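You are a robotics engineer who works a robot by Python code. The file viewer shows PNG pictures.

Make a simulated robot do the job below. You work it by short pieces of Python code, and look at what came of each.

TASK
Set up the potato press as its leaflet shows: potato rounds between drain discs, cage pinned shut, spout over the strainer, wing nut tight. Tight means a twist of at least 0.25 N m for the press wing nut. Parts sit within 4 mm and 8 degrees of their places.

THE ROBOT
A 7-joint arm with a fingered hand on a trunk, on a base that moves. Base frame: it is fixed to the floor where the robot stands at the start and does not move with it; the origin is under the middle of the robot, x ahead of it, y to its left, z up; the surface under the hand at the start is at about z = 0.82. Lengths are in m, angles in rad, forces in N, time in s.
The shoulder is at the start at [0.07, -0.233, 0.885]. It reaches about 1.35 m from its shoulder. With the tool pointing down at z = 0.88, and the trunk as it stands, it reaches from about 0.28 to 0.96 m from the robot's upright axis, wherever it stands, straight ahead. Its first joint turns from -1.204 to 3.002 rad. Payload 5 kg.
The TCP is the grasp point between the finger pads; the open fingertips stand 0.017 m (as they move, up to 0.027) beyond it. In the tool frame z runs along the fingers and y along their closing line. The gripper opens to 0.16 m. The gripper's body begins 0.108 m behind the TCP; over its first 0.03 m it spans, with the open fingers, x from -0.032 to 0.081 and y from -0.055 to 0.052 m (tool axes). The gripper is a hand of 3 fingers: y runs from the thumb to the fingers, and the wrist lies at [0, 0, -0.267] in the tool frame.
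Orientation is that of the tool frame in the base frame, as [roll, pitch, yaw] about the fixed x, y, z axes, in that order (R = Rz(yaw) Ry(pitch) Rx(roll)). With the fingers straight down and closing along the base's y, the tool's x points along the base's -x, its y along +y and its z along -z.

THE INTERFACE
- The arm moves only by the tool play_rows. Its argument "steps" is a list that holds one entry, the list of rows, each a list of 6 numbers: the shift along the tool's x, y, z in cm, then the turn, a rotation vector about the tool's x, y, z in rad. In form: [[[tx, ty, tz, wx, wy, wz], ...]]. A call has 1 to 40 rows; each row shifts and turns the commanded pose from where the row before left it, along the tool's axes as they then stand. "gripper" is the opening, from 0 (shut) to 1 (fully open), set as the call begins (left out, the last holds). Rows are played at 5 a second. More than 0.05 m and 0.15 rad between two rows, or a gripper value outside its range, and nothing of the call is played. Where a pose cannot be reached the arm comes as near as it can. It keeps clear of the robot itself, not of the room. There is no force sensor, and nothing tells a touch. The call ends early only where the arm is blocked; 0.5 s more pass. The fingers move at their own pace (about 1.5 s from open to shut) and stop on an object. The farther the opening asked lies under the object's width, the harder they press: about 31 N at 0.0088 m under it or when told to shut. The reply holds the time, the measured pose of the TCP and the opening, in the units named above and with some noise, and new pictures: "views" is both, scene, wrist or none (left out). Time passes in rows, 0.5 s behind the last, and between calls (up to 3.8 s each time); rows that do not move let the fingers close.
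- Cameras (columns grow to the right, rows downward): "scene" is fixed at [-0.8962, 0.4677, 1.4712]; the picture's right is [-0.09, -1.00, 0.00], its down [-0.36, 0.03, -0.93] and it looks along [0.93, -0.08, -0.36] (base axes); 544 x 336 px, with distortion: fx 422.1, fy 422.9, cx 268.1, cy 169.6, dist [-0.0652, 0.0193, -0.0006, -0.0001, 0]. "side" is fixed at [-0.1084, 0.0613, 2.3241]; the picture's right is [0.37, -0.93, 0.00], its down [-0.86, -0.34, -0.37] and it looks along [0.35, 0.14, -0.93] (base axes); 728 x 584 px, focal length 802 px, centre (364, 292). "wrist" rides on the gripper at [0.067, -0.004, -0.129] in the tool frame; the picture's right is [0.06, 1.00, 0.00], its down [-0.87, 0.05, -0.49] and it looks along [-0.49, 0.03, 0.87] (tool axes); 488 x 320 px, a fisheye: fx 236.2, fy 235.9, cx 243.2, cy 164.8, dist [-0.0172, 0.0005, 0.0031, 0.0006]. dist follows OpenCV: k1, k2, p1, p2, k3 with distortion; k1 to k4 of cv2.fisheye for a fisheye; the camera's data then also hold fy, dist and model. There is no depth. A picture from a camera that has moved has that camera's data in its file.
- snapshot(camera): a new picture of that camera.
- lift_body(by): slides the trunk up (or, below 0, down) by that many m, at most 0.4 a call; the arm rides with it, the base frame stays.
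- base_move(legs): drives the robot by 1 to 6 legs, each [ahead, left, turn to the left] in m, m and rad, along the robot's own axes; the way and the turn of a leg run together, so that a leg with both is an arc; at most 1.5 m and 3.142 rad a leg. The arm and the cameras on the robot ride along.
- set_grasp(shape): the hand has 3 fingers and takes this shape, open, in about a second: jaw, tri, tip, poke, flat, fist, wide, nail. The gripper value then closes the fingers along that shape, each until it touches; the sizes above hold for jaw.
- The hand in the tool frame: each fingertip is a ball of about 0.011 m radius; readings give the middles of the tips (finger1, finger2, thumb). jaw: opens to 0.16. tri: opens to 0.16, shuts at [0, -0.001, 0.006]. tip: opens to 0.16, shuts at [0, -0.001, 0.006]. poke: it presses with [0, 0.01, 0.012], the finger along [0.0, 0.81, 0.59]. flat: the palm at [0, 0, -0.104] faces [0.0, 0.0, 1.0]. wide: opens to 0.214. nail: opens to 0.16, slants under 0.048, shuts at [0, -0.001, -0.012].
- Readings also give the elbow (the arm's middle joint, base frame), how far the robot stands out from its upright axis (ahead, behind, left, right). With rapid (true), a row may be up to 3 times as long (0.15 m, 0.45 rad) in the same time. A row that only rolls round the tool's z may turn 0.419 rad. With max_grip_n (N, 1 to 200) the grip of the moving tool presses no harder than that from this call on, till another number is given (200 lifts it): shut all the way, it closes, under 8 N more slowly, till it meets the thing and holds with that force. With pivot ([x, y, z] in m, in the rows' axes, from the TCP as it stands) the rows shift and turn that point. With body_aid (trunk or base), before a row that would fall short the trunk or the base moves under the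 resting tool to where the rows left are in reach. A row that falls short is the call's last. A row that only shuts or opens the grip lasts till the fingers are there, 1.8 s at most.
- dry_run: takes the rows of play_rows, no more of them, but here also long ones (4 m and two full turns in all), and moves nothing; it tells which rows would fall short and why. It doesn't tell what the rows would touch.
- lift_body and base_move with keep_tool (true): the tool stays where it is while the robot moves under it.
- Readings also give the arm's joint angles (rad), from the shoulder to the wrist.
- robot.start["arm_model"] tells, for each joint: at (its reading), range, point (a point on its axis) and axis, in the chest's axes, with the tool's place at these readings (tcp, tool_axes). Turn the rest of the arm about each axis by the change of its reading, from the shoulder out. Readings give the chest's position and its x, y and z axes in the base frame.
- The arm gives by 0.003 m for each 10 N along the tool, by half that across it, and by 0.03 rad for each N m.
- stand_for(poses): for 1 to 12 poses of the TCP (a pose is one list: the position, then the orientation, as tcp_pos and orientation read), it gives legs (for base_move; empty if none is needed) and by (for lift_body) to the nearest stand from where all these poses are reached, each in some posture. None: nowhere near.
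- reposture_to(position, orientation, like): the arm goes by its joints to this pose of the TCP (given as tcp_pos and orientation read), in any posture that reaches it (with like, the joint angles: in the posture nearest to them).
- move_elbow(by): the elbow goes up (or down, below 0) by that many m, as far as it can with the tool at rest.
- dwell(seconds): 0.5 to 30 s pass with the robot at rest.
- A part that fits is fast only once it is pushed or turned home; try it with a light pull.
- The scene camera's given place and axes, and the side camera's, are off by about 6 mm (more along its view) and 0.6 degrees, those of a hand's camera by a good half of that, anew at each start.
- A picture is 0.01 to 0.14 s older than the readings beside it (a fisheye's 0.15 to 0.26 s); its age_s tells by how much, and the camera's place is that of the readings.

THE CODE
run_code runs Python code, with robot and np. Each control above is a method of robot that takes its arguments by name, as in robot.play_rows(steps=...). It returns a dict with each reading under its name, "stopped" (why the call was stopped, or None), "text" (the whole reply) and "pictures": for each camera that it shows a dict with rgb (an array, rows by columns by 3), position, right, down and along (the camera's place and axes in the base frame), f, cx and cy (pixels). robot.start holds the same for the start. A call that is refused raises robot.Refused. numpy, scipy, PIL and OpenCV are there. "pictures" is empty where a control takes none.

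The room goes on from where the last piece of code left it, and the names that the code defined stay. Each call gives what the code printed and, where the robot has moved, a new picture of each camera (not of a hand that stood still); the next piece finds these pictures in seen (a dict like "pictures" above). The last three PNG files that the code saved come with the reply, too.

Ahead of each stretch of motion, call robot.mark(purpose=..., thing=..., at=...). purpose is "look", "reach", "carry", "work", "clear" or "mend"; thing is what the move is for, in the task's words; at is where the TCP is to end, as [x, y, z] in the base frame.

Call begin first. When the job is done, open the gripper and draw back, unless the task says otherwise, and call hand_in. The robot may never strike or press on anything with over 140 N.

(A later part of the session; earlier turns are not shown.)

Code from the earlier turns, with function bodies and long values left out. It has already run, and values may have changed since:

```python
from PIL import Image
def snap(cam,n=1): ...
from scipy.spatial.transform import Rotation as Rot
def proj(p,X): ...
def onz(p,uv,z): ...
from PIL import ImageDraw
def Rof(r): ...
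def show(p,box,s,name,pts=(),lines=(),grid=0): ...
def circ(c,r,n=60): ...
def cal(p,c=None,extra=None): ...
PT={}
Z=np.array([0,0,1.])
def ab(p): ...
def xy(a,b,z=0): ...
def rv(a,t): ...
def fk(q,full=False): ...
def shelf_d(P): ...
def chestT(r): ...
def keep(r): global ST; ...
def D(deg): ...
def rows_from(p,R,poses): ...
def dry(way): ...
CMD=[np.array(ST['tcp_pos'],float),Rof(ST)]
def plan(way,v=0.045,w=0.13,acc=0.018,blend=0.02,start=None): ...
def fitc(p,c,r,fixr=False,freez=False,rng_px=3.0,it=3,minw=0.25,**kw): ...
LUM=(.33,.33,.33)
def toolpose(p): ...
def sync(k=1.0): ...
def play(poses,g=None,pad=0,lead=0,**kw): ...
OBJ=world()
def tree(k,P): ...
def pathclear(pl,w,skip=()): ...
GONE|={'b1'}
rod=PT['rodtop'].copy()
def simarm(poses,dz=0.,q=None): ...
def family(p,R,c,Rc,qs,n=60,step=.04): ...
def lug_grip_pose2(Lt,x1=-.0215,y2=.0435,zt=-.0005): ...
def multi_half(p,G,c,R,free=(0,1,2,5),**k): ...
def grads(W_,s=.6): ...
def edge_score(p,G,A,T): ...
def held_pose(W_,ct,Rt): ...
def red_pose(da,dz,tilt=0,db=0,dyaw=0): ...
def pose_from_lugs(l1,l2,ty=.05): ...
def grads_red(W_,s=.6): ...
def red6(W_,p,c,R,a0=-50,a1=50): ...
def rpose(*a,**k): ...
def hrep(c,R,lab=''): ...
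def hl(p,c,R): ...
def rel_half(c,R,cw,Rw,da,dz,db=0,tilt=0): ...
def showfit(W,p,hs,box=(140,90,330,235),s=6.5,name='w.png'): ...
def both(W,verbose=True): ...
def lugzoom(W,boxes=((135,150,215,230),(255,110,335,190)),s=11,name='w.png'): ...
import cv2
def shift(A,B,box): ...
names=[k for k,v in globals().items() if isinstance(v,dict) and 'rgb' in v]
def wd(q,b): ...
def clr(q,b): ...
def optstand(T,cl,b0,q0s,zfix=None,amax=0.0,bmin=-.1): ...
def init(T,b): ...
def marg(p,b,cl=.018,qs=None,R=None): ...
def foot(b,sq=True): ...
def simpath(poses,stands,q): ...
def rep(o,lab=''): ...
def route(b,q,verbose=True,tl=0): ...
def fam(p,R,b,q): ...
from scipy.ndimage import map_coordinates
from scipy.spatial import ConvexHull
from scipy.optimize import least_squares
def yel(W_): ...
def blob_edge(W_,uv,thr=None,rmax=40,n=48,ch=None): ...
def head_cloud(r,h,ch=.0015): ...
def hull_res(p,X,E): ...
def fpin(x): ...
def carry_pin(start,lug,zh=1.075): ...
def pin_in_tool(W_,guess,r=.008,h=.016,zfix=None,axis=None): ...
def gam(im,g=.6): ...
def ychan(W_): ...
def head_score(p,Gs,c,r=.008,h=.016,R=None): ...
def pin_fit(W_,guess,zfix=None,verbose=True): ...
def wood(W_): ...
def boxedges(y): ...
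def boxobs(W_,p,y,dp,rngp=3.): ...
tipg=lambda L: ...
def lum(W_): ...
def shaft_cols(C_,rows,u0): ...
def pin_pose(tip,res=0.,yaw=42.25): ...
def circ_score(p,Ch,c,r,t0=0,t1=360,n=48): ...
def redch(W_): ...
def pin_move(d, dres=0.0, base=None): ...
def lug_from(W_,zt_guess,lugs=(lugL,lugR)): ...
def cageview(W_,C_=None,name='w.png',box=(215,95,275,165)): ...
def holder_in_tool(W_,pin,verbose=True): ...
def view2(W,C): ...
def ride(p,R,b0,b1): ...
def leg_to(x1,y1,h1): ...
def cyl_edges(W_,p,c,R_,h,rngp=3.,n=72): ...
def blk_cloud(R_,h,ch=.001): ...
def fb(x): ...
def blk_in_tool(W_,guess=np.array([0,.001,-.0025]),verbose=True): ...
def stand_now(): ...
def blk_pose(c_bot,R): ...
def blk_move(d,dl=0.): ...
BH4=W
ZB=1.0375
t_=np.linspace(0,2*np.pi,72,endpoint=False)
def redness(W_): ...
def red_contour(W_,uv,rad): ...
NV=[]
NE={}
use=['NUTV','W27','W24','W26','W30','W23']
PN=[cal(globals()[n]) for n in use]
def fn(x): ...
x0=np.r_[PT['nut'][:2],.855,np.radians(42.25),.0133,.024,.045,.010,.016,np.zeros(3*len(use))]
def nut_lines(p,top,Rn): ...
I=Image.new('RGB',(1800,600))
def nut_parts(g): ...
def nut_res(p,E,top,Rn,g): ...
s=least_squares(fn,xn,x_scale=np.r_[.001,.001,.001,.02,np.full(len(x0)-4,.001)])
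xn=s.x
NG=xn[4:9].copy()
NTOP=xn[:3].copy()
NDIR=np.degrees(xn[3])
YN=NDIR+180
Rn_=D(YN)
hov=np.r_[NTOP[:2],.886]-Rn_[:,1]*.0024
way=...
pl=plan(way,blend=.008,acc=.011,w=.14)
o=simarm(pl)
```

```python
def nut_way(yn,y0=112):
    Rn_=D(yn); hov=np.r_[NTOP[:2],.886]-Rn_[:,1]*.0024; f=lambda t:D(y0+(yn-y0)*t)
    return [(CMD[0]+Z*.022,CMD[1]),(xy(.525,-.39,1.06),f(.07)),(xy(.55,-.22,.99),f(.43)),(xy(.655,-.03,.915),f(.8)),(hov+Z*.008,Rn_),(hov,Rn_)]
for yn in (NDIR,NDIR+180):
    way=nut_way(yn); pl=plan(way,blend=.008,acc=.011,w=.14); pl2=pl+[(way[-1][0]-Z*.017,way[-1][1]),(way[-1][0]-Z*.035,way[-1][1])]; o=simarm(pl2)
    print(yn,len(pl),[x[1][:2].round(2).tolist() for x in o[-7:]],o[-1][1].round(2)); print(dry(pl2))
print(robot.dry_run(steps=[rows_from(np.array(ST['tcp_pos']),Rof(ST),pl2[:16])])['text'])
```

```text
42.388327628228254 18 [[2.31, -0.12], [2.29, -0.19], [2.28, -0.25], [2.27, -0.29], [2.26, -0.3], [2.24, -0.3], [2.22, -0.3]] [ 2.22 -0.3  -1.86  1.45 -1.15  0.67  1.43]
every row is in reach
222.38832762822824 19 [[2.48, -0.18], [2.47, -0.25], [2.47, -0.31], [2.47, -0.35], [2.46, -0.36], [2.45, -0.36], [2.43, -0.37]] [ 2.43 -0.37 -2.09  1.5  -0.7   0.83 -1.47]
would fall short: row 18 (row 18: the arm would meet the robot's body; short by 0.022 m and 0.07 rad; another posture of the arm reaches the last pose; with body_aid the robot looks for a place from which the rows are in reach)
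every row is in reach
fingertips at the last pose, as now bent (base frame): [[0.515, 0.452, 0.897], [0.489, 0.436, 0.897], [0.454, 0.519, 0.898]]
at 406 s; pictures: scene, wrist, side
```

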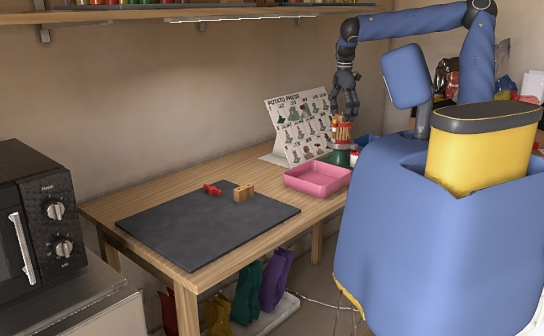

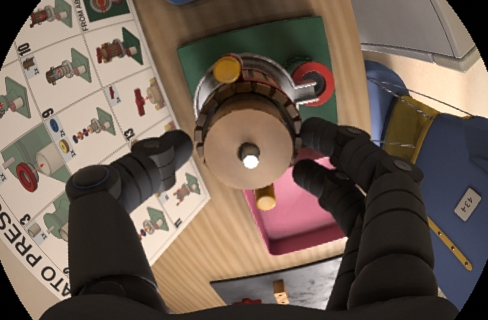

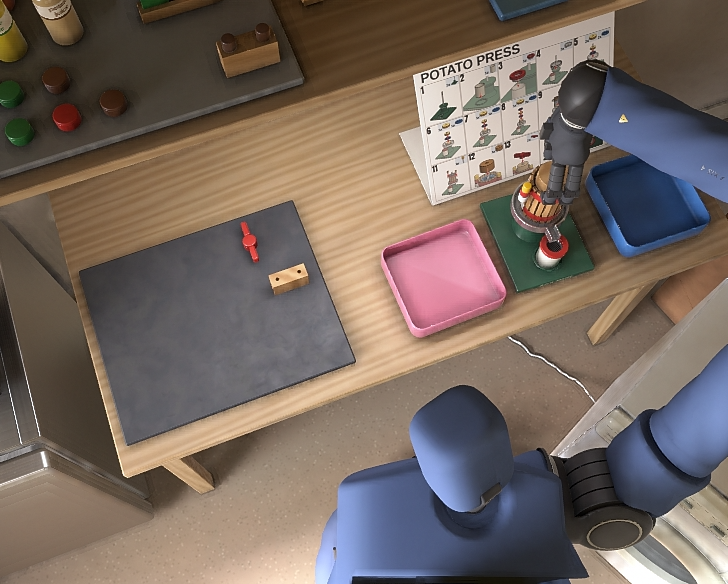

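```python
way=nut_way(NDIR); pl=plan(way,blend=.008,acc=.011,w=.14); o=simarm(pl+[(way[-1][0]-Z*.034,way[-1][1])]); print(np.round([x[0] for x in o],3)); print(pathclear(pl,.068))
Y0=245.
def back_way(y1,y0=NDIR):
    f=lambda t:D(y0+(y1-y0)*t)
    return [(np.r_[NTOP[:2],.895],f(0)),(xy(.66,-.03,.92),f(.2)),(xy(.58,-.15,.97),f(.45)),(xy(.51,-.28,1.04),f(.7)),(xy(.495,-.40,1.075),f(.92)),(xy(.502,-.468,1.076),f(1))]
plb=plan(back_way(Y0),start=(way[-1][0]-Z*.034,way[-1][1]),blend=.012,w=.145)
st=[(np.r_[rod[:2],1.076],D(Y0))]+[(np.r_[rod[:2],1.07-.003*t],D(Y0-320*t)) for t in np.linspace(0,1,40)]
ob=simarm(plb+st,q=o[-1][1]); n=len(plb); print(n,np.round([x[0] for x in ob[:n]],3))
for x in ob[n::5]: print(round(x[0],3),round(float(shelf_d(x[2][4])[0]-.069),3),x[1].round(2),round(x[3],4))
```

```text
[0.028 0.027 0.034 0.041 0.046 0.05  0.055 0.061 0.061 0.063 0.064 0.064 0.066 0.067 0.07  0.073 0.077 0.081 0.094]
[(0.0057, 'blockP'), (0.0073, 'blockP'), (0.01, 'blockP'), (0.0196, 'blockP'), (0.0298, 'pinL'), (0.0554, 'pinL'), (0.0857, 'pinL'), (0.1075, 'pink'), (0.093, 'pink'), (0.0833, 'pink'), (0.0762, 'pink'), (0.0595, 'holder'), (0.0346, 'holder'), (0.0329, 'holder'), (0.0328, 'nutP'), (0.0277, 'nutP'), (0.0276, 'nutP'), (0.0293, 'nutP')]
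27 [0.088 0.075 0.07  0.066 0.063 0.061 0.061 0.061 0.061 0.062 0.063 0.065 0.066 0.064 0.063 0.065 0.068 0.068 0.062 0.058 0.054 0.05  0.046 0.043 0.04  0.038 0.037]
0.019 0.031 [ 2.87  0.35 -2.57  1.9  -0.91  1.   -2.64] 0.0003
0.025 0.029 [ 2.83  0.4  -2.49  1.9  -1.01  0.96 -2.1 ] 0.0
0.025 0.025 [ 2.78  0.45 -2.4   1.89 -1.13  0.93 -1.42] 0.0
0.022 0.022 [ 2.73  0.48 -2.32  1.88 -1.22  0.9  -0.74] 0.0
0.019 0.019 [ 2.69  0.51 -2.25  1.88 -1.31  0.87 -0.04] 0.0
0.017 0.017 [ 2.64  0.54 -2.18  1.87 -1.37  0.85  0.66] 0.0
0.015 0.015 [ 2.61  0.56 -2.12  1.86 -1.43  0.82  1.36] 0.0
0.014 0.014 [ 2.58  0.57 -2.08  1.86 -1.47  0.81  2.07] 0.0001
0.014 0.014 [ 2.58  0.57 -2.08  1.86 -1.47  0.81  2.79] 0.0001
at 406 s; pictures: none, as the robot has not moved
```

```python
robot.mark(purpose='reach',thing='wing nut',at=[float(NTOP[0]),float(NTOP[1]),.851])
r=play(pl,pad=2)
def nut_fit(W_,top,Rn,free=(0,1,2,5),E=None,mask=None,verbose=True,zprior=None):
    p=cal(W_); tp,tR=toolpose(p); free=list(free)
    if E is None:
        d=np.linalg.norm(top-p['position']); E=red_contour(W_,proj(p,top)[0],int(236*.062/d))
    if mask is not None: E=E[mask(E)]
    def pose(y):
        x=np.zeros(6); x[free]=y; return top+x[:3]/1000,Rot.from_rotvec(x[3:]/40).as_matrix()@Rn
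    def f(y):
        e=np.tanh(nut_res(p,E,*pose(y),NG)/.7)*.7
        return e if zprior is None else np.r_[e,(pose(y)[0][2]-zprior[0])/zprior[1]]
    y=np.zeros(len(free))
    y=least_squares(lambda y:nut_res(p,E,*pose(y),NG),y,loss='soft_l1',f_scale=.7,diff_step=None).x; s=least_squares(f,y)
    t,R=pose(s.x); Rt=tR.T@R
    if verbose: print('top',t.round(4),'ab',ab(t),'dir',round(np.degrees(np.arctan2(R[1,0],R[0,0]))%180,2),'| in tool',(1000*tR.T@(t-tp)).round(1),'yaw',round((np.degrees(np.arctan2(Rt[1,0],Rt[0,0]))+90)%180-90,2),'axis',Rt[:2,2].round(4),'rms',np.sqrt(np.mean(s.fun**2)).round(2),len(E))
    return t,R,p,E
W=snap('wrist',8); NV0=W; t,R,p,E=nut_fit(W,NTOP,rv(Z,np.radians(NDIR))); t,R,p,E=nut_fit(W,NTOP,rv(Z,np.radians(NDIR)),zprior=(NTOP[2],.0015)); tp,tR=toolpose(p)
gam(show(W,(165,65,325,215),6,None,lines=nut_lines(p,t,R))).save('w.png')
```

```text
t 410.4 tcp [0.4568, 0.5299, 0.8856] ab [0.6944 0.0851] yaw 42.49 lean [0.0011 0.0018] w 0.0675 stopped None q [2.251, -0.288, -1.826, 1.445, -1.18, 0.696, 1.415] shelf 0.079 chest tilt [0.0037, 0.0017]
   rows 20 err mm (a,b,z) [-2.9  1.  -0.4] rot mrad [ 0.6 -2.   1.8]
top [0.4584 0.531  0.8533] ab [0.6963 0.0848] dir 41.98 | in tool [-1.5  0.6 31.9] yaw 0.46 axis [-0.0014  0.0042] rms 0.33 116
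top [0.4584 0.531  0.8533] ab [0.6963 0.0848] dir 41.98 | in tool [-1.5  0.6 31.9] yaw 0.46 axis [-0.0014  0.0042] rms 0.33 116
at 410 s; pictures: scene, wrist, side, w.png
```

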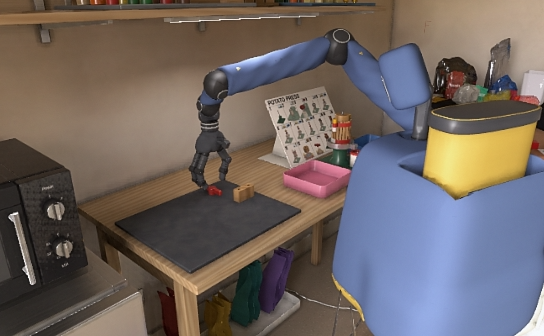

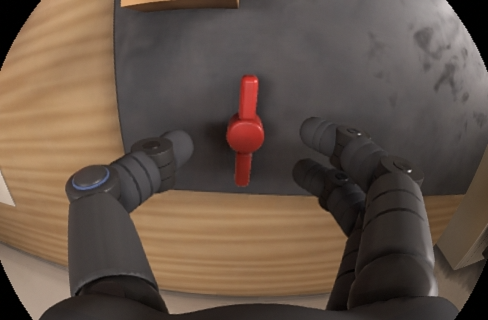

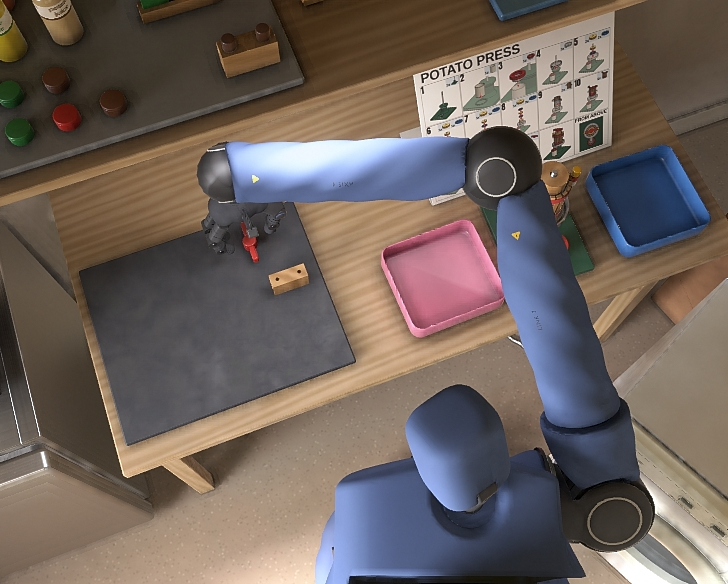

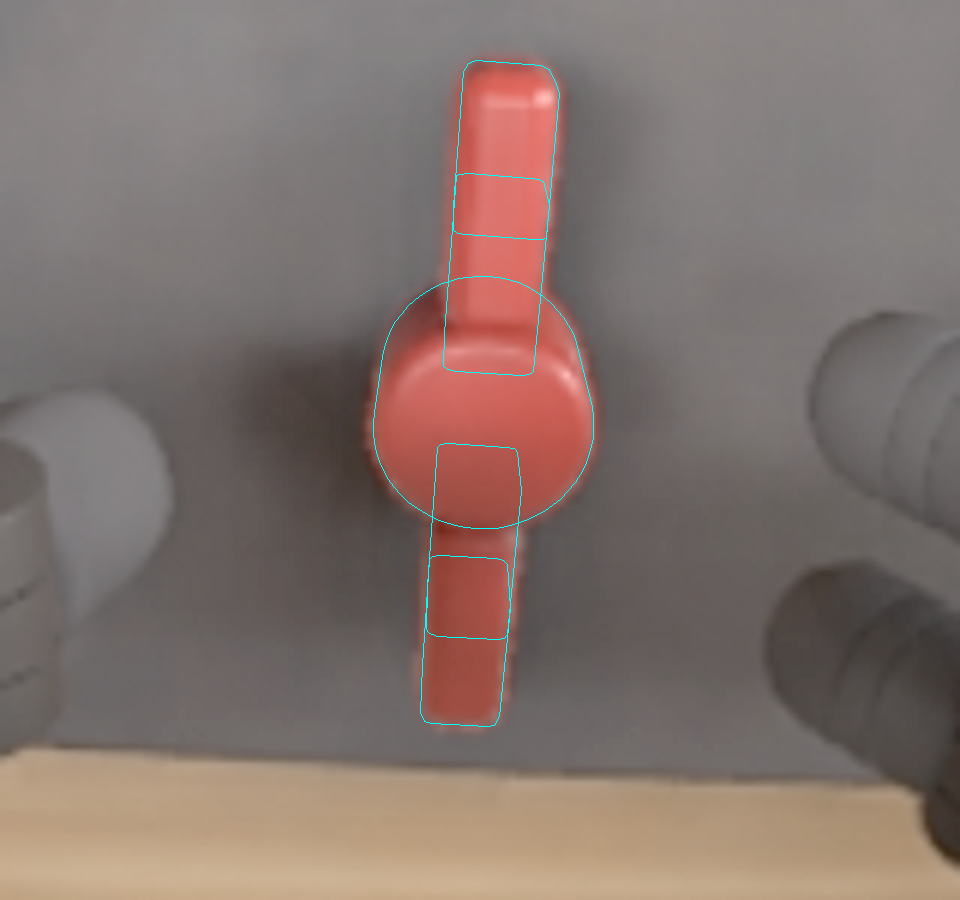

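```python
HN=np.array([0,.0024,-.002])
d=t-(tp+tR@HN); Rg=rv(Z,np.radians(-.4))@CMD[1]
pl=plan([(CMD[0]+d*[1,1,.4],Rg),(CMD[0]+d,Rg)],v=.02,acc=.008,blend=.003); print(pathclear(pl,.044))
r=play(pl,g=.044,pad=2)
W=snap('wrist',8); NV1=W; t,R,p,E=nut_fit(W,t,R); tp,tR=toolpose(p); print(ST['fingertips'])
gam(show(W,(165,65,325,225),6,None,lines=nut_lines(p,t,R))).save('w.png')
```

```text
[(0.0168, 'nutP'), (0.0086, 'nutP'), (0.0054, 'nutP'), (0.0055, 'nutP')]
t 411.9 tcp [0.4581, 0.5303, 0.8513] ab [0.6957 0.0845] yaw 41.86 lean [-0.0026 -0.0001] w 0.0437 stopped None q [2.217, -0.293, -1.852, 1.461, -1.15, 0.661, 1.445] shelf 0.093 chest tilt [0.0037, 0.0017]
   rows 6 err mm (a,b,z) [-3.3  2.  -0.8] rot mrad [ 1.6  2.  -2.2]
top [0.4576 0.5334 0.8541] ab [0.6974 0.0872] dir 42.06 | in tool [ 0.6  2.9 -2.2] yaw -0.14 axis [0.0013 0.0031] rms 0.46 112
[[0.0144, 0.031, 0.0056], [-0.0152, 0.033, 0.0061], [0.0004, -0.0329, 0.0037]]
at 412 s; pictures: scene, wrist, side, w.png
```

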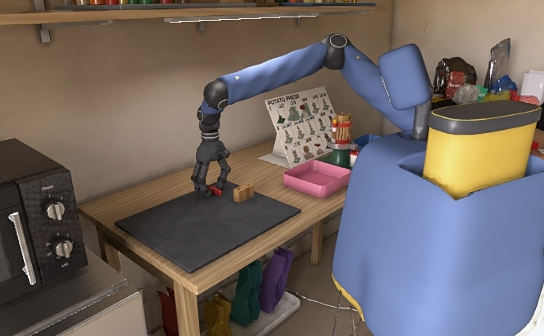

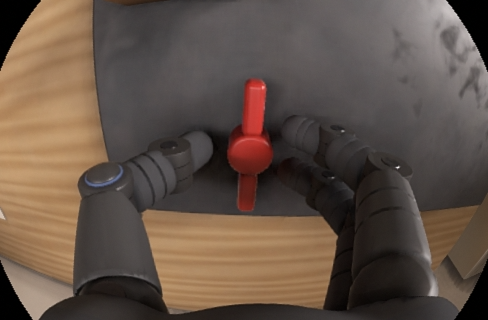

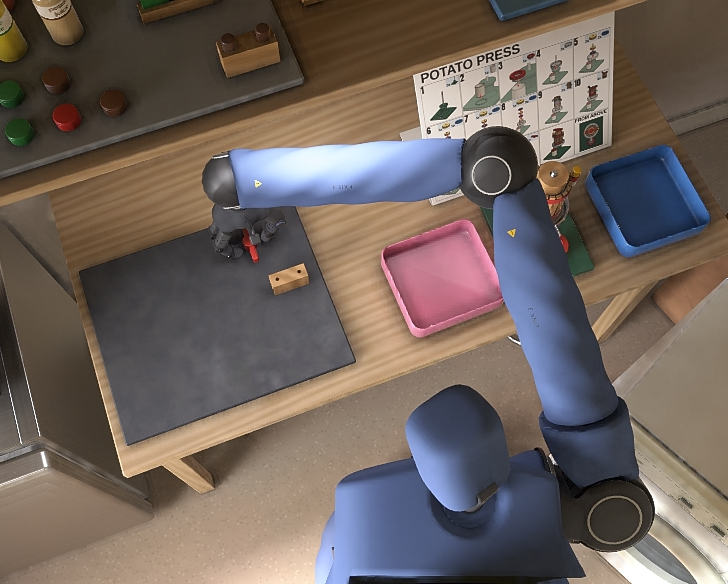

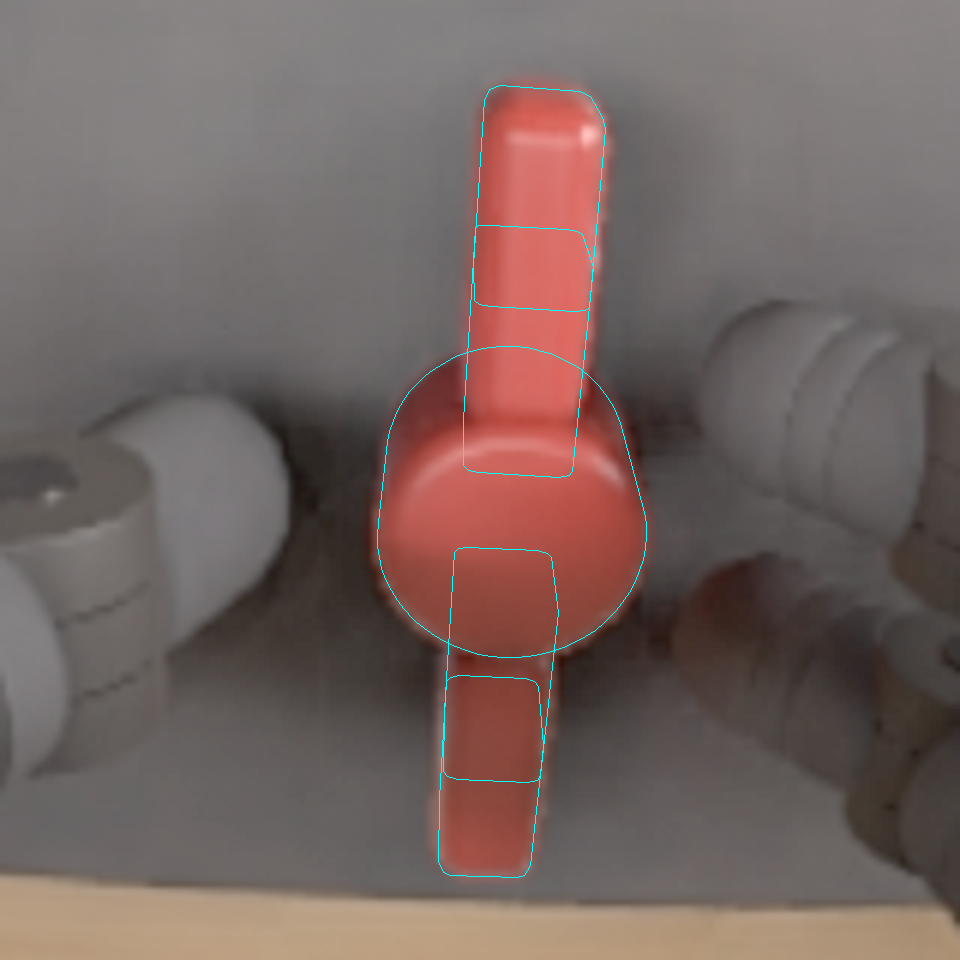

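```python
r=play([],g=0,pad=3,max_grip_n=10); print(ST['fingertips'])
W=snap('wrist',8); NV2=W; t,R,p,E=nut_fit(W,t,R)
robot.mark(purpose='carry',thing='wing nut',at=[float(rod[0]),float(rod[1]),1.073])
r=play([(CMD[0]+Z*z,CMD[1]) for z in (.005,.014,.022)],pad=1); print(ST['fingertips'])
W=snap('wrist',8); C=snap('scene',12); NV3=W; t,R,p,E=nut_fit(W,t+Z*.022,R); t2,R2,p,E=nut_fit(W,t,R,free=range(6))
uv=proj(cal(C),t)[0].astype(int)
I=Image.new('RGB',(1800,900)); I.paste(gam(show(W,(170,65,330,225),5.6,None,lines=nut_lines(p,t,R),pts=E[::2])),(0,0)); I.paste(show(C,(uv[0]-18,uv[1]-18,uv[0]+18,uv[1]+18),25,None),(900,0)); I.save('w.png')
```

```text
t 414.0 tcp [0.4581, 0.5303, 0.8511] ab [0.6957 0.0845] yaw 41.86 lean [-0.0012 -0.0016] w 0.0185 stopped None q [2.217, -0.293, -1.852, 1.461, -1.15, 0.661, 1.445] shelf 0.093 chest tilt [0.0037, 0.0018]
   rows 3 err mm (a,b,z) [-3.3  2.  -1. ] rot mrad [-0.4  2.  -2.2]
[[0.0149, 0.0194, 0.0056], [-0.0152, 0.0176, 0.0064], [-0.0001, -0.0217, 0.0048]]
top [0.4577 0.5329 0.8535] ab [0.6971 0.0867] dir 40.1 | in tool [ 0.9  2.4 -1.8] yaw 1.81 axis [0.0013 0.003 ] rms 0.45 115
t 415.1 tcp [0.4615, 0.5304, 0.8712] ab [0.6982 0.0823] yaw 41.86 lean [-0.0026 -0.0001] w 0.0181 stopped None q [2.238, -0.288, -1.841, 1.447, -1.166, 0.686, 1.428] shelf 0.085 chest tilt [0.0037, 0.0018]
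   rows 4 err mm (a,b,z) [-0.7 -0.2 -2.9] rot mrad [ 1.6  2.  -2.2]
[[0.0149, 0.0194, 0.0056], [-0.0152, 0.0176, 0.0064], [-0.0001, -0.0217, 0.0048]]
top [0.4537 0.5111 0.9405] ab [0.6795 0.0733] dir 14.23 | in tool [ 19.7  -8.8 -69.5] yaw 27.71 axis [0.0008 0.0022] rms 0.68 112
top [0.4703 0.4674 0.9513] ab [0.6624 0.0297] dir 36.11 | in tool [ 36.6 -52.4 -80.4] yaw 5.79 axis [0.1014 0.8196] rms 0.67 111
at 415 s; pictures: scene, wrist, side, w.png
```

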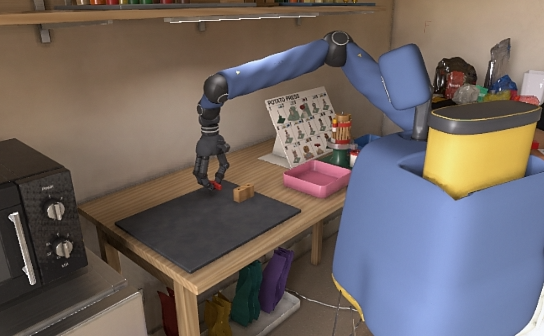

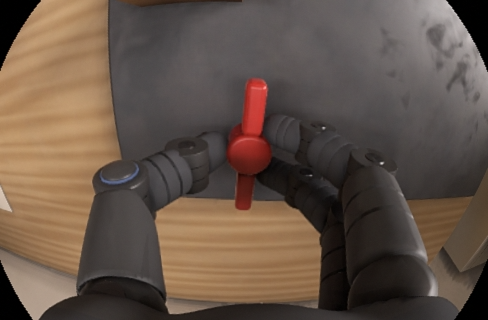

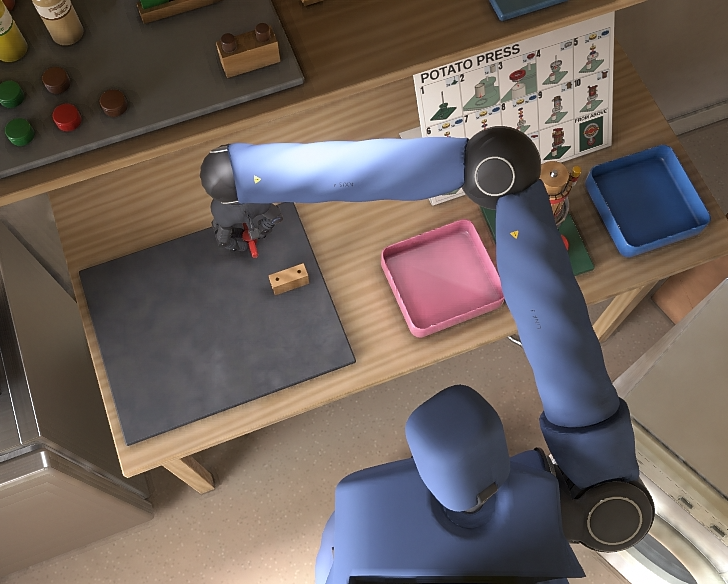

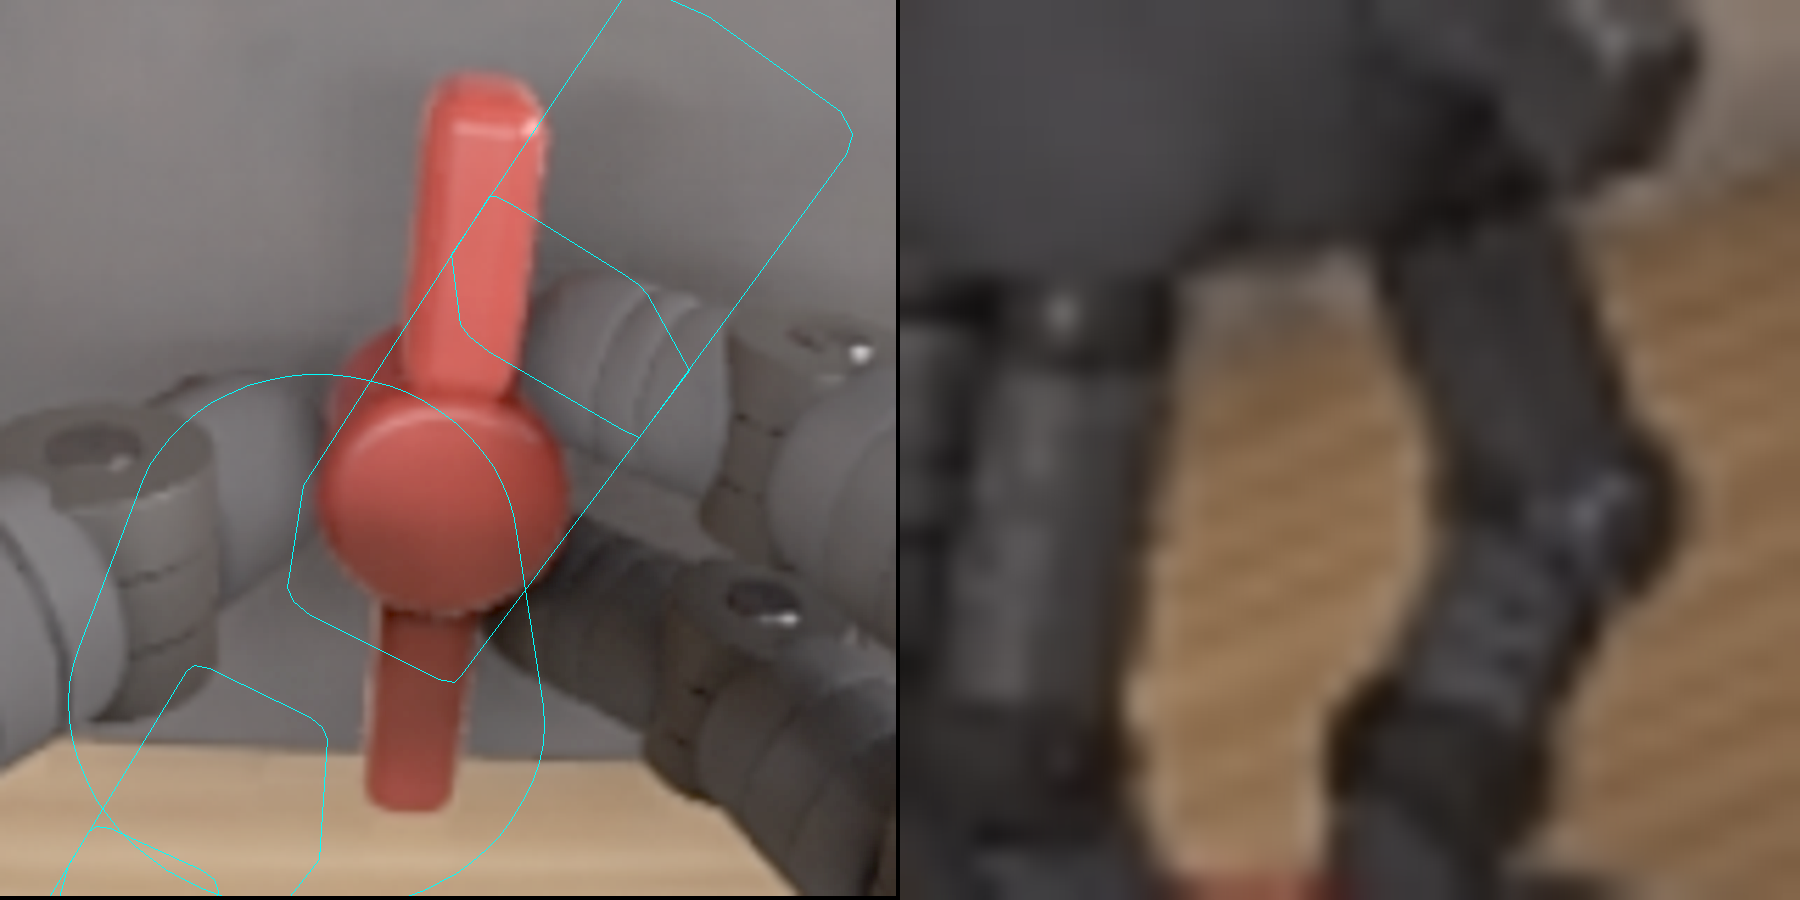

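```python
def nut_edges(W_,p,top,Rn,rngp=3.):
    f=W_['f32']; Ch=f[...,0]-1.35*f[...,1]; Hs=[]; out=[]
    for X in nut_parts(NG):
        P=proj(p,top+X@Rn.T); H=ConvexHull(P); Hs.append((H,P[np.r_[H.vertices,H.vertices[0]]]))
    for i,(H,Q) in enumerate(Hs):
        s=np.r_[0,np.cumsum(np.linalg.norm(np.diff(Q,axis=0),axis=1))]; tt=np.arange(0,s[-1],2.2); g_=lambda u:np.c_[np.interp(u%s[-1],s,Q[:,0]),np.interp(u%s[-1],s,Q[:,1])]
        A=g_(tt); T=g_(tt+1)-g_(tt-1); N=np.c_[T[:,1],-T[:,0]]; N/=np.linalg.norm(N,axis=1)[:,None]; N*=np.sign(((A-A.mean(0))*N).sum(1))[:,None]
        B=A+N*2.5; ok=np.all([(B@H2.equations[:,:2].T+H2.equations[:,2]).max(1)>1.2 for j,(H2,_) in enumerate(Hs) if j!=i],axis=0)
        for q,nn in zip(A[ok],N[ok]):
            ss=np.arange(-rngp-2.5,rngp+2.51,.1); val=map_coordinates(Ch,[q[1]+ss*nn[1],q[0]+ss*nn[0]],order=1); g=-(val[16:]-val[:-16]); sm_=ss[8:-8]; k=np.argmax(g*(np.abs(sm_)<=rngp))
            k0=k+8; hi=val[max(0,k0-20)]; lo=val[min(len(val)-1,k0+20)]
            if hi-lo>15 and lo<6 and hi>12:
                seg=val[max(0,k0-20):k0+21]; j=np.argmax(seg<(hi+lo)/2); out.append(q+nn*ss[max(0,k0-20)+j])
    return np.array(out)
def nut_fit(W_,top,Rn,free=(0,1,2,5),verbose=True,zprior=None,rng0=5,mask=None):
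    p=cal(W_); tp,tR=toolpose(p); free=list(free)
    for rg in (rng0,2.5,1.5):
        E=nut_edges(W_,p,top,Rn,rg)
        if mask is not None: E=E[mask(E)]
        def pose(y):
            x=np.zeros(6); x[free]=y; return top+x[:3]/1000,Rot.from_rotvec(x[3:]/40).as_matrix()@Rn
        def f(y):
            e=nut_res(p,E,*pose(y),NG)
            return e if zprior is None else np.r_[e,(pose(y)[0][2]-zprior[0])/zprior[1]]
        s=least_squares(f,np.zeros(len(free)),loss='cauchy',f_scale=.5 if rg<3 else 1.5,jac='3-point',diff_step=None,x_scale=1.); top,Rn=pose(s.x)
    t,R=top,Rn; Rt=tR.T@R
    if verbose: print('top',t.round(4),'ab',ab(t),'dir',round(np.degrees(np.arctan2(R[1,0],R[0,0]))%180,2),'| in tool',(1000*tR.T@(t-tp)).round(1),'yaw',round((np.degrees(np.arctan2(Rt[1,0],Rt[0,0]))+90)%180-90,2),'axis',Rt[:2,2].round(4),'med',np.median(np.abs(s.fun)).round(2),len(E))
    return t,R,p,E
def nut_held(W_,h,Rt,**k):
    tp,tR=toolpose(cal(W_)); t,R,p,E=nut_fit(W_,tp+tR@h,tR@Rt,**k); return tR.T@(t-tp),tR.T@R,t,R,p,E
R0n=np.diag([-1,1,-1.])
for n in ('NV0','NV1','NV2','NV3'):
    print(n); h0=np.array([-.0015,.0006,.032]) if n=='NV0' else np.array([.0008,.0026,-.002])
    h,Rt,t,R,p,E=nut_held(globals()[n],h0,R0n); h6,Rt6,t6,R6,p,E=nut_held(globals()[n],h,Rt,free=range(6))
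HN,RN=h,Rt
C=snap('scene',12); uv=proj(cal(C),t)[0].astype(int)
I=Image.new('RGB',(1800,900)); I.paste(gam(show(W,(170,65,330,225),5.6,None,lines=nut_lines(p,t,R),pts=E[::3])),(0,0)); I.paste(show(C,(uv[0]-18,uv[1]-18,uv[0]+18,uv[1]+18),25,None),(900,0)); I.save('w.png')
```

```text
NV0
top [0.4581 0.5307 0.8539] ab [0.6959 0.0848] dir 41.91 | in tool [-1.1  0.6 31.4] yaw 0.53 axis [0. 0.] med 0.21 126
top [0.4583 0.5313 0.8533] ab [0.6965 0.0851] dir 42.1 | in tool [-1.7  0.9 31.9] yaw 0.34 axis [-0.0147  0.044 ] med 0.18 121
NV1
top [0.4574 0.5332 0.8541] ab [0.6971 0.0872] dir 42.23 | in tool [ 0.8  2.9 -2.2] yaw -0.31 axis [-0.  0.] med 0.28 127
top [0.4577 0.5331 0.8574] ab [0.6973 0.0868] dir 42.48 | in tool [ 0.7  2.6 -5.4] yaw -0.55 axis [-0.0765 -0.0165] med 0.18 128
NV2
top [0.4575 0.5327 0.8539] ab [0.6968 0.0866] dir 40.27 | in tool [ 1.2  2.4 -2.2] yaw 1.64 axis [ 0.0001 -0.    ] med 0.22 138
top [0.458  0.5331 0.8549] ab [0.6974 0.0867] dir 40.37 | in tool [ 0.6  2.4 -3.2] yaw 1.54 axis [-0.0501  0.0131] med 0.21 139
NV3
top [0.4601 0.5319 0.8732] ab [0.6982 0.0843] dir 40.2 | in tool [ 1.   2.2 -2.2] yaw 1.74 axis [ 0.0001 -0.    ] med 0.28 149
top [0.4604 0.5322 0.8736] ab [0.6986 0.0844] dir 40.31 | in tool [ 0.6  2.3 -2.6] yaw 1.63 axis [-0.0392  0.0051] med 0.22 147
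at 415 s; pictures: w.png
```

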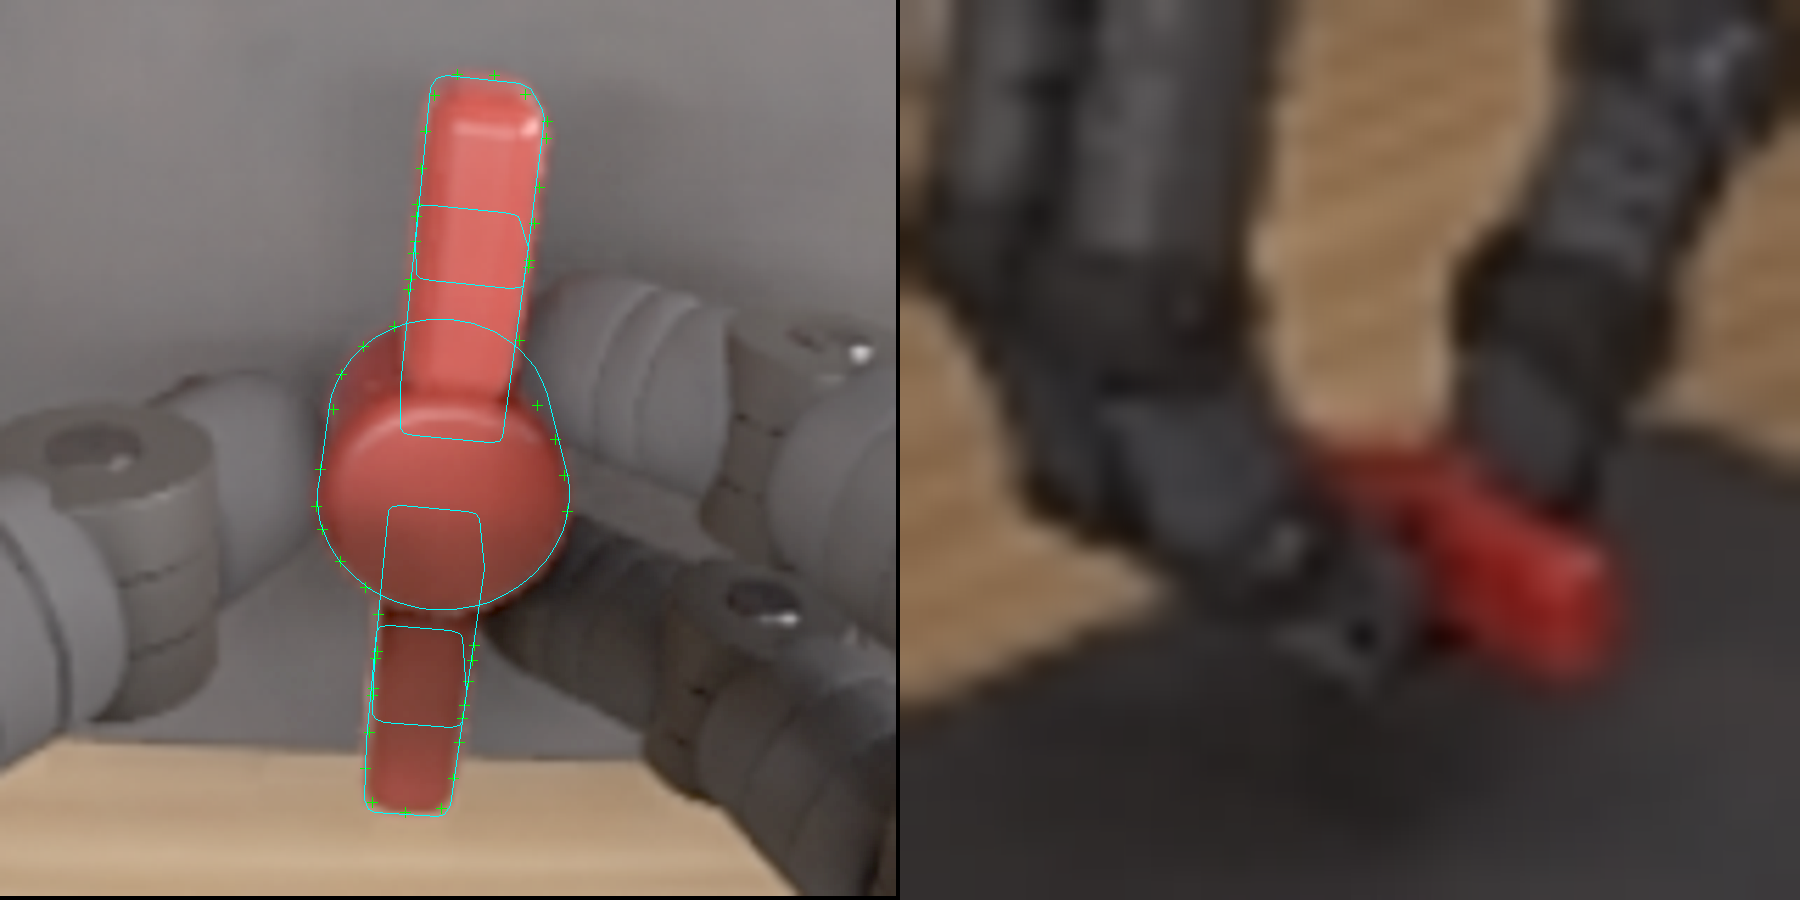

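```python
GONE.add('nutP'); sync(.7)
way=back_way(Y0); way[0]=(CMD[0]+Z*.022,D(NDIR+6)); way[1]=(xy(.665,-.035,.925),way[1][1])
pl=plan(way,blend=.012,w=.145,acc=.014); o=simarm(pl); print(len(pl),np.round([x[0] for x in o],3),o[-1][1].round(2))
NC=np.array([[x_,y_,z_] for x_ in np.linspace(-.044,.044,12) for y_ in (-.005,.005) for z_ in (-.002,.013)]+[[.0135*np.cos(a),.0135*np.sin(a),.0215] for a in np.linspace(0,6.3,12)])
print([min((round(float(tree(k,P).query(p_+NC@R_.T)[0].min()),3),k) for k,P in OBJ.items() if k not in GONE) for p_,R_ in pl[::2]])
txt=dry(pl); print(txt)
if 'every row' in txt:
    r=play(pl,pad=2)
    W=snap('wrist',10); NH0=W; h,Rt,t,R,p,E=nut_held(W,HN,RN); tp,tR=toolpose(p); uv=proj(p,rod)[0].astype(int)
    I=Image.new('RGB',(1800,900)); I.paste(gam(show(W,(170,45,350,225),5,None,lines=nut_lines(p,t,R))),(0,0)); I.paste(gam(show(W,(uv[0]-22,uv[1]-25,uv[0]+23,uv[1]+20),20,None,pts=proj(p,[rod]),grid=5)),(900,0)); I.save('w.png')
```

```text
27 [0.081 0.074 0.067 0.063 0.059 0.057 0.056 0.057 0.058 0.06  0.062 0.065 0.064 0.063 0.063 0.065 0.069 0.066 0.061 0.056 0.052 0.049 0.045 0.042 0.039 0.038 0.037] [ 2.93  0.4  -2.57  1.98 -0.91  0.99 -2.63]
[(0.056, 'holder'), (0.049, 'holder'), (0.051, 'holder'), (0.072, 'holder'), (0.074, 'pink'), (0.075, 'pink'), (0.09, 'pink'), (0.112, 'pink'), (0.128, 'pinL'), (0.093, 'pinL'), (0.062, 'pinL'), (0.039, 'pinL'), (0.02, 'blockP'), (0.016, 'rod')]
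every row is in reach
t 421.6 tcp [0.6881, -0.007, 1.0766] ab [ 0.5046 -0.4678] yaw -114.8 lean [ 0.0033 -0.0037] w 0.0175 stopped None q [2.759, 0.529, -2.281, 1.944, -1.269, 0.899, -2.73] shelf 0.035 chest tilt [0.0043, -0.0021]
   rows 29 err mm (a,b,z) [2.6 0.2 0.6] rot mrad [-5.   0.1  3.5]
top [ 0.6913 -0.0077  1.0799] ab [ 0.5065 -0.4705] dir 61.59 | in tool [ 1.1  2.1 -2.1] yaw 3.62 axis [0.0003 0.0001] med 0.13 109
at 422 s; pictures: scene, wrist, side, w.png
```

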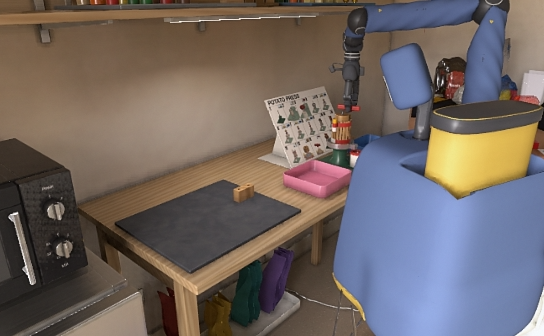

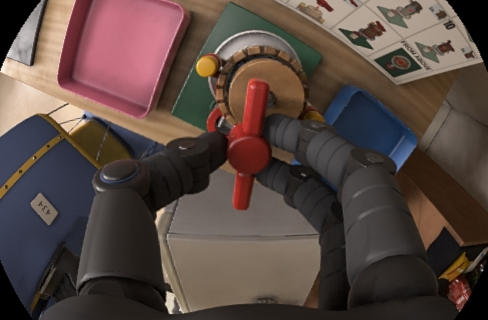

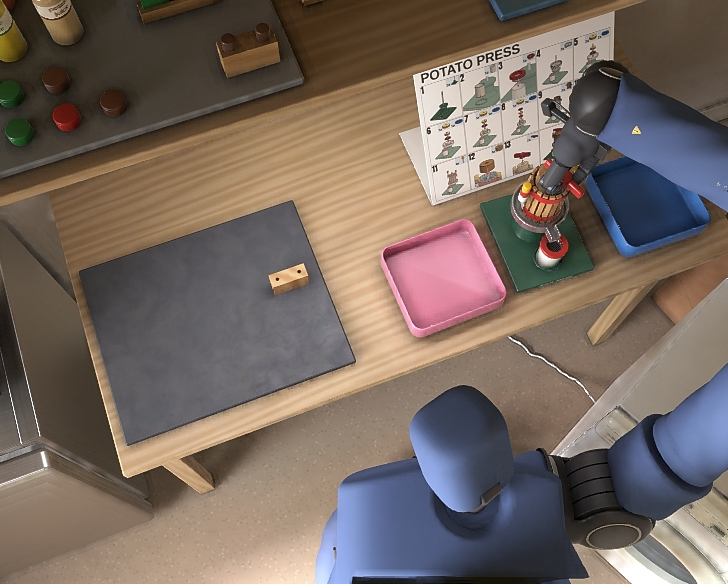

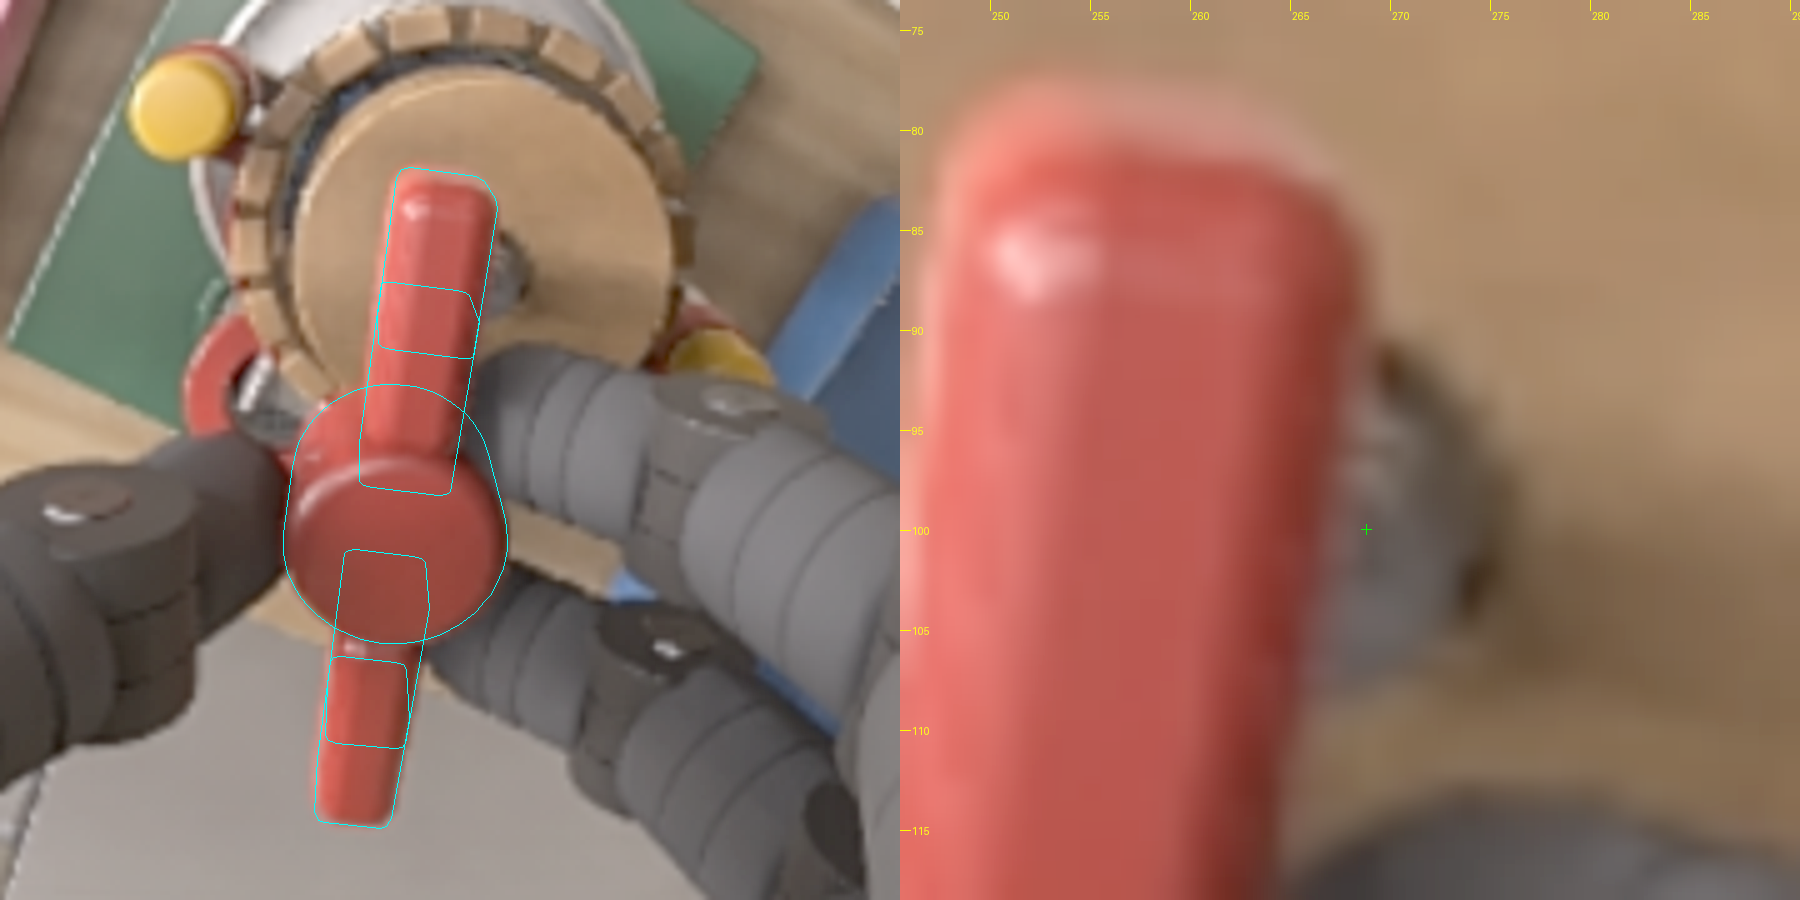

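```python
HN,RN=h,Rt
def blk_top(W_,guess,mask=None,verbose=True,R_=.0275):
    # top rim of the placed block: depth from its known radius; mask(px) keeps usable rim points
    p=cal(W_); c=np.array(guess,float); Lm=lum(W_)
    for rg in (4,2,1.5):
        tt=np.linspace(0,2*np.pi,120,endpoint=False); e=np.c_[np.cos(tt),np.sin(tt),0*tt]; A=proj(p,c+e*R_); N=proj(p,c+e*(R_+.001))-A; N/=np.linalg.norm(N,axis=1)[:,None]; E=[]; gs=[]
        for q,nn in zip(A,N):
            if mask is not None and not mask(q): continue
            ss=np.arange(-rg-1,rg+1.01,.1); v=map_coordinates(Lm,[q[1]+ss*nn[1],q[0]+ss*nn[0]],order=3); g=-(v[10:]-v[:-10]); k=np.argmax(g)
            if g[k]>9 and 0<k<len(g)-1: E.append(q+nn*ss[5+k]); gs.append(g[k])
        E=np.array(E)
        def f(x): X=onz(p,E,x[2]); return np.r_[(np.hypot(X[:,0]-x[0],X[:,1]-x[1])-R_)/.0007,(x[2]-guess[2])/.006]
        s=least_squares(f,c,loss='cauchy',f_scale=.3,x_scale=.001); c=s.x
    if verbose: print('block',ab(c),c[2].round(4),'n',len(E),'med',np.median(np.abs(s.fun)).round(2))
    return c,E
def free_px(W_):
    f=W_['f32']; red=(f[...,0]-1.7*f[...,1])>5; gray=(np.abs(f[...,0]-f[...,2])<9)
    bad=cv2.dilate(red.astype(np.uint8),np.ones((9,9)))|cv2.dilate(cv2.erode(gray.astype(np.uint8),np.ones((9,9))),np.ones((15,15)))
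    return lambda q:not bad[int(round(q[1])),int(round(q[0]))]
cb4,E4=blk_top(BH4,np.r_[rod[:2],ZB]); p4=cal(BH4)
cc,rr,md,n,E_=fitc(p4,np.ravel(onz(p4,np.array([250.4,161.3]),cb4[2]+.012)),.0038,chan=LUM,rng_px=2); print('tip face',proj(p4,cc),rr)
for dz in (.011,.012,.013): print(dz,'rod - block centre',(1000*ab(np.ravel(onz(p4,proj(p4,cc)[0],cb4[2]+dz))-cb4)).round(2))
cb,E=blk_top(W,np.r_[rod[:2],ZB],free_px(W))
for dz in (.011,.012,.013): print(dz,'rod - block centre',(1000*ab(np.ravel(onz(p,np.array([266.5,100.9]),cb[2]+dz))-cb)).round(2))
I=Image.new('RGB',(1800,900)); I.paste(gam(show(W,(205,45,325,165),7.5,None,pts=E[::2],lines=[proj(p,circ(cb,.0275))])),(0,0)); I.paste(gam(show(BH4,(228,132,273,177),20,None,lines=[proj(p4,circ(cb4,.0066)),proj(p4,circ(cc,.0038)),proj(p4,circ(np.r_[cc[:2],cb4[2]],.005))])),(900,0)); I.save('w.png')
q=np.array(ST['joint angles']); c_,Rc_=chestT(ST); p0_,R0_=fk(q); F=family(c_+Rc_@p0_,Rc_@R0_,c_,Rc_,q)
for i,cl,qq,Wd in F[::3]:
    o=simarm([(np.r_[rod[:2],z_],D(Y0)) for z_ in (1.076,1.068)],q=qq); print(i,Wd[3][2].round(3),[round(float(shelf_d(x[2][4])[0]-.069),3) for x in o],o[0][1].round(2))
print(ST['elbow'])
```

```text
block [ 0.535  -0.4719] 1.0377 n 97 med 0.17
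tip face [[250.3368 161.4735]] 0.004212929137476399
0.011 rod - block centre [-1.03  0.54]
0.012 rod - block centre [-1.16  0.  ]
0.013 rod - block centre [-1.28 -0.53]
block [ 0.5363 -0.4698] 1.0396 n 73 med 0.53
0.011 rod - block centre [-1.05 -0.39]
0.012 rod - block centre [-0.88 -0.18]
0.013 rod - block centre [-0.7   0.03]
-18 1.508 [0.031, 0.033] [ 2.87  0.35 -2.57  1.91 -0.91  1.   -2.64]
-15 1.497 [0.028, 0.03] [ 2.85  0.39 -2.51  1.9  -0.99  0.98 -2.67]
-12 1.485 [0.025, 0.028] [ 2.81  0.42 -2.45  1.89 -1.07  0.96 -2.7 ]
-9 1.472 [0.023, 0.025] [ 2.78  0.45 -2.39  1.88 -1.15  0.94 -2.73]
-6 1.458 [0.02, 0.022] [ 2.74  0.48 -2.32  1.88 -1.23  0.91 -2.75]
-3 1.444 [0.017, 0.02] [ 2.7   0.51 -2.25  1.87 -1.31  0.88 -2.77]
0 1.429 [0.015, 0.017] [ 2.65  0.53 -2.18  1.86 -1.38  0.86 -2.79]
2 1.418 [0.013, 0.015] [ 2.62  0.55 -2.13  1.85 -1.43  0.84 -2.8 ]
[0.4804, -0.4022, 1.4574]
at 422 s; pictures: w.png
```

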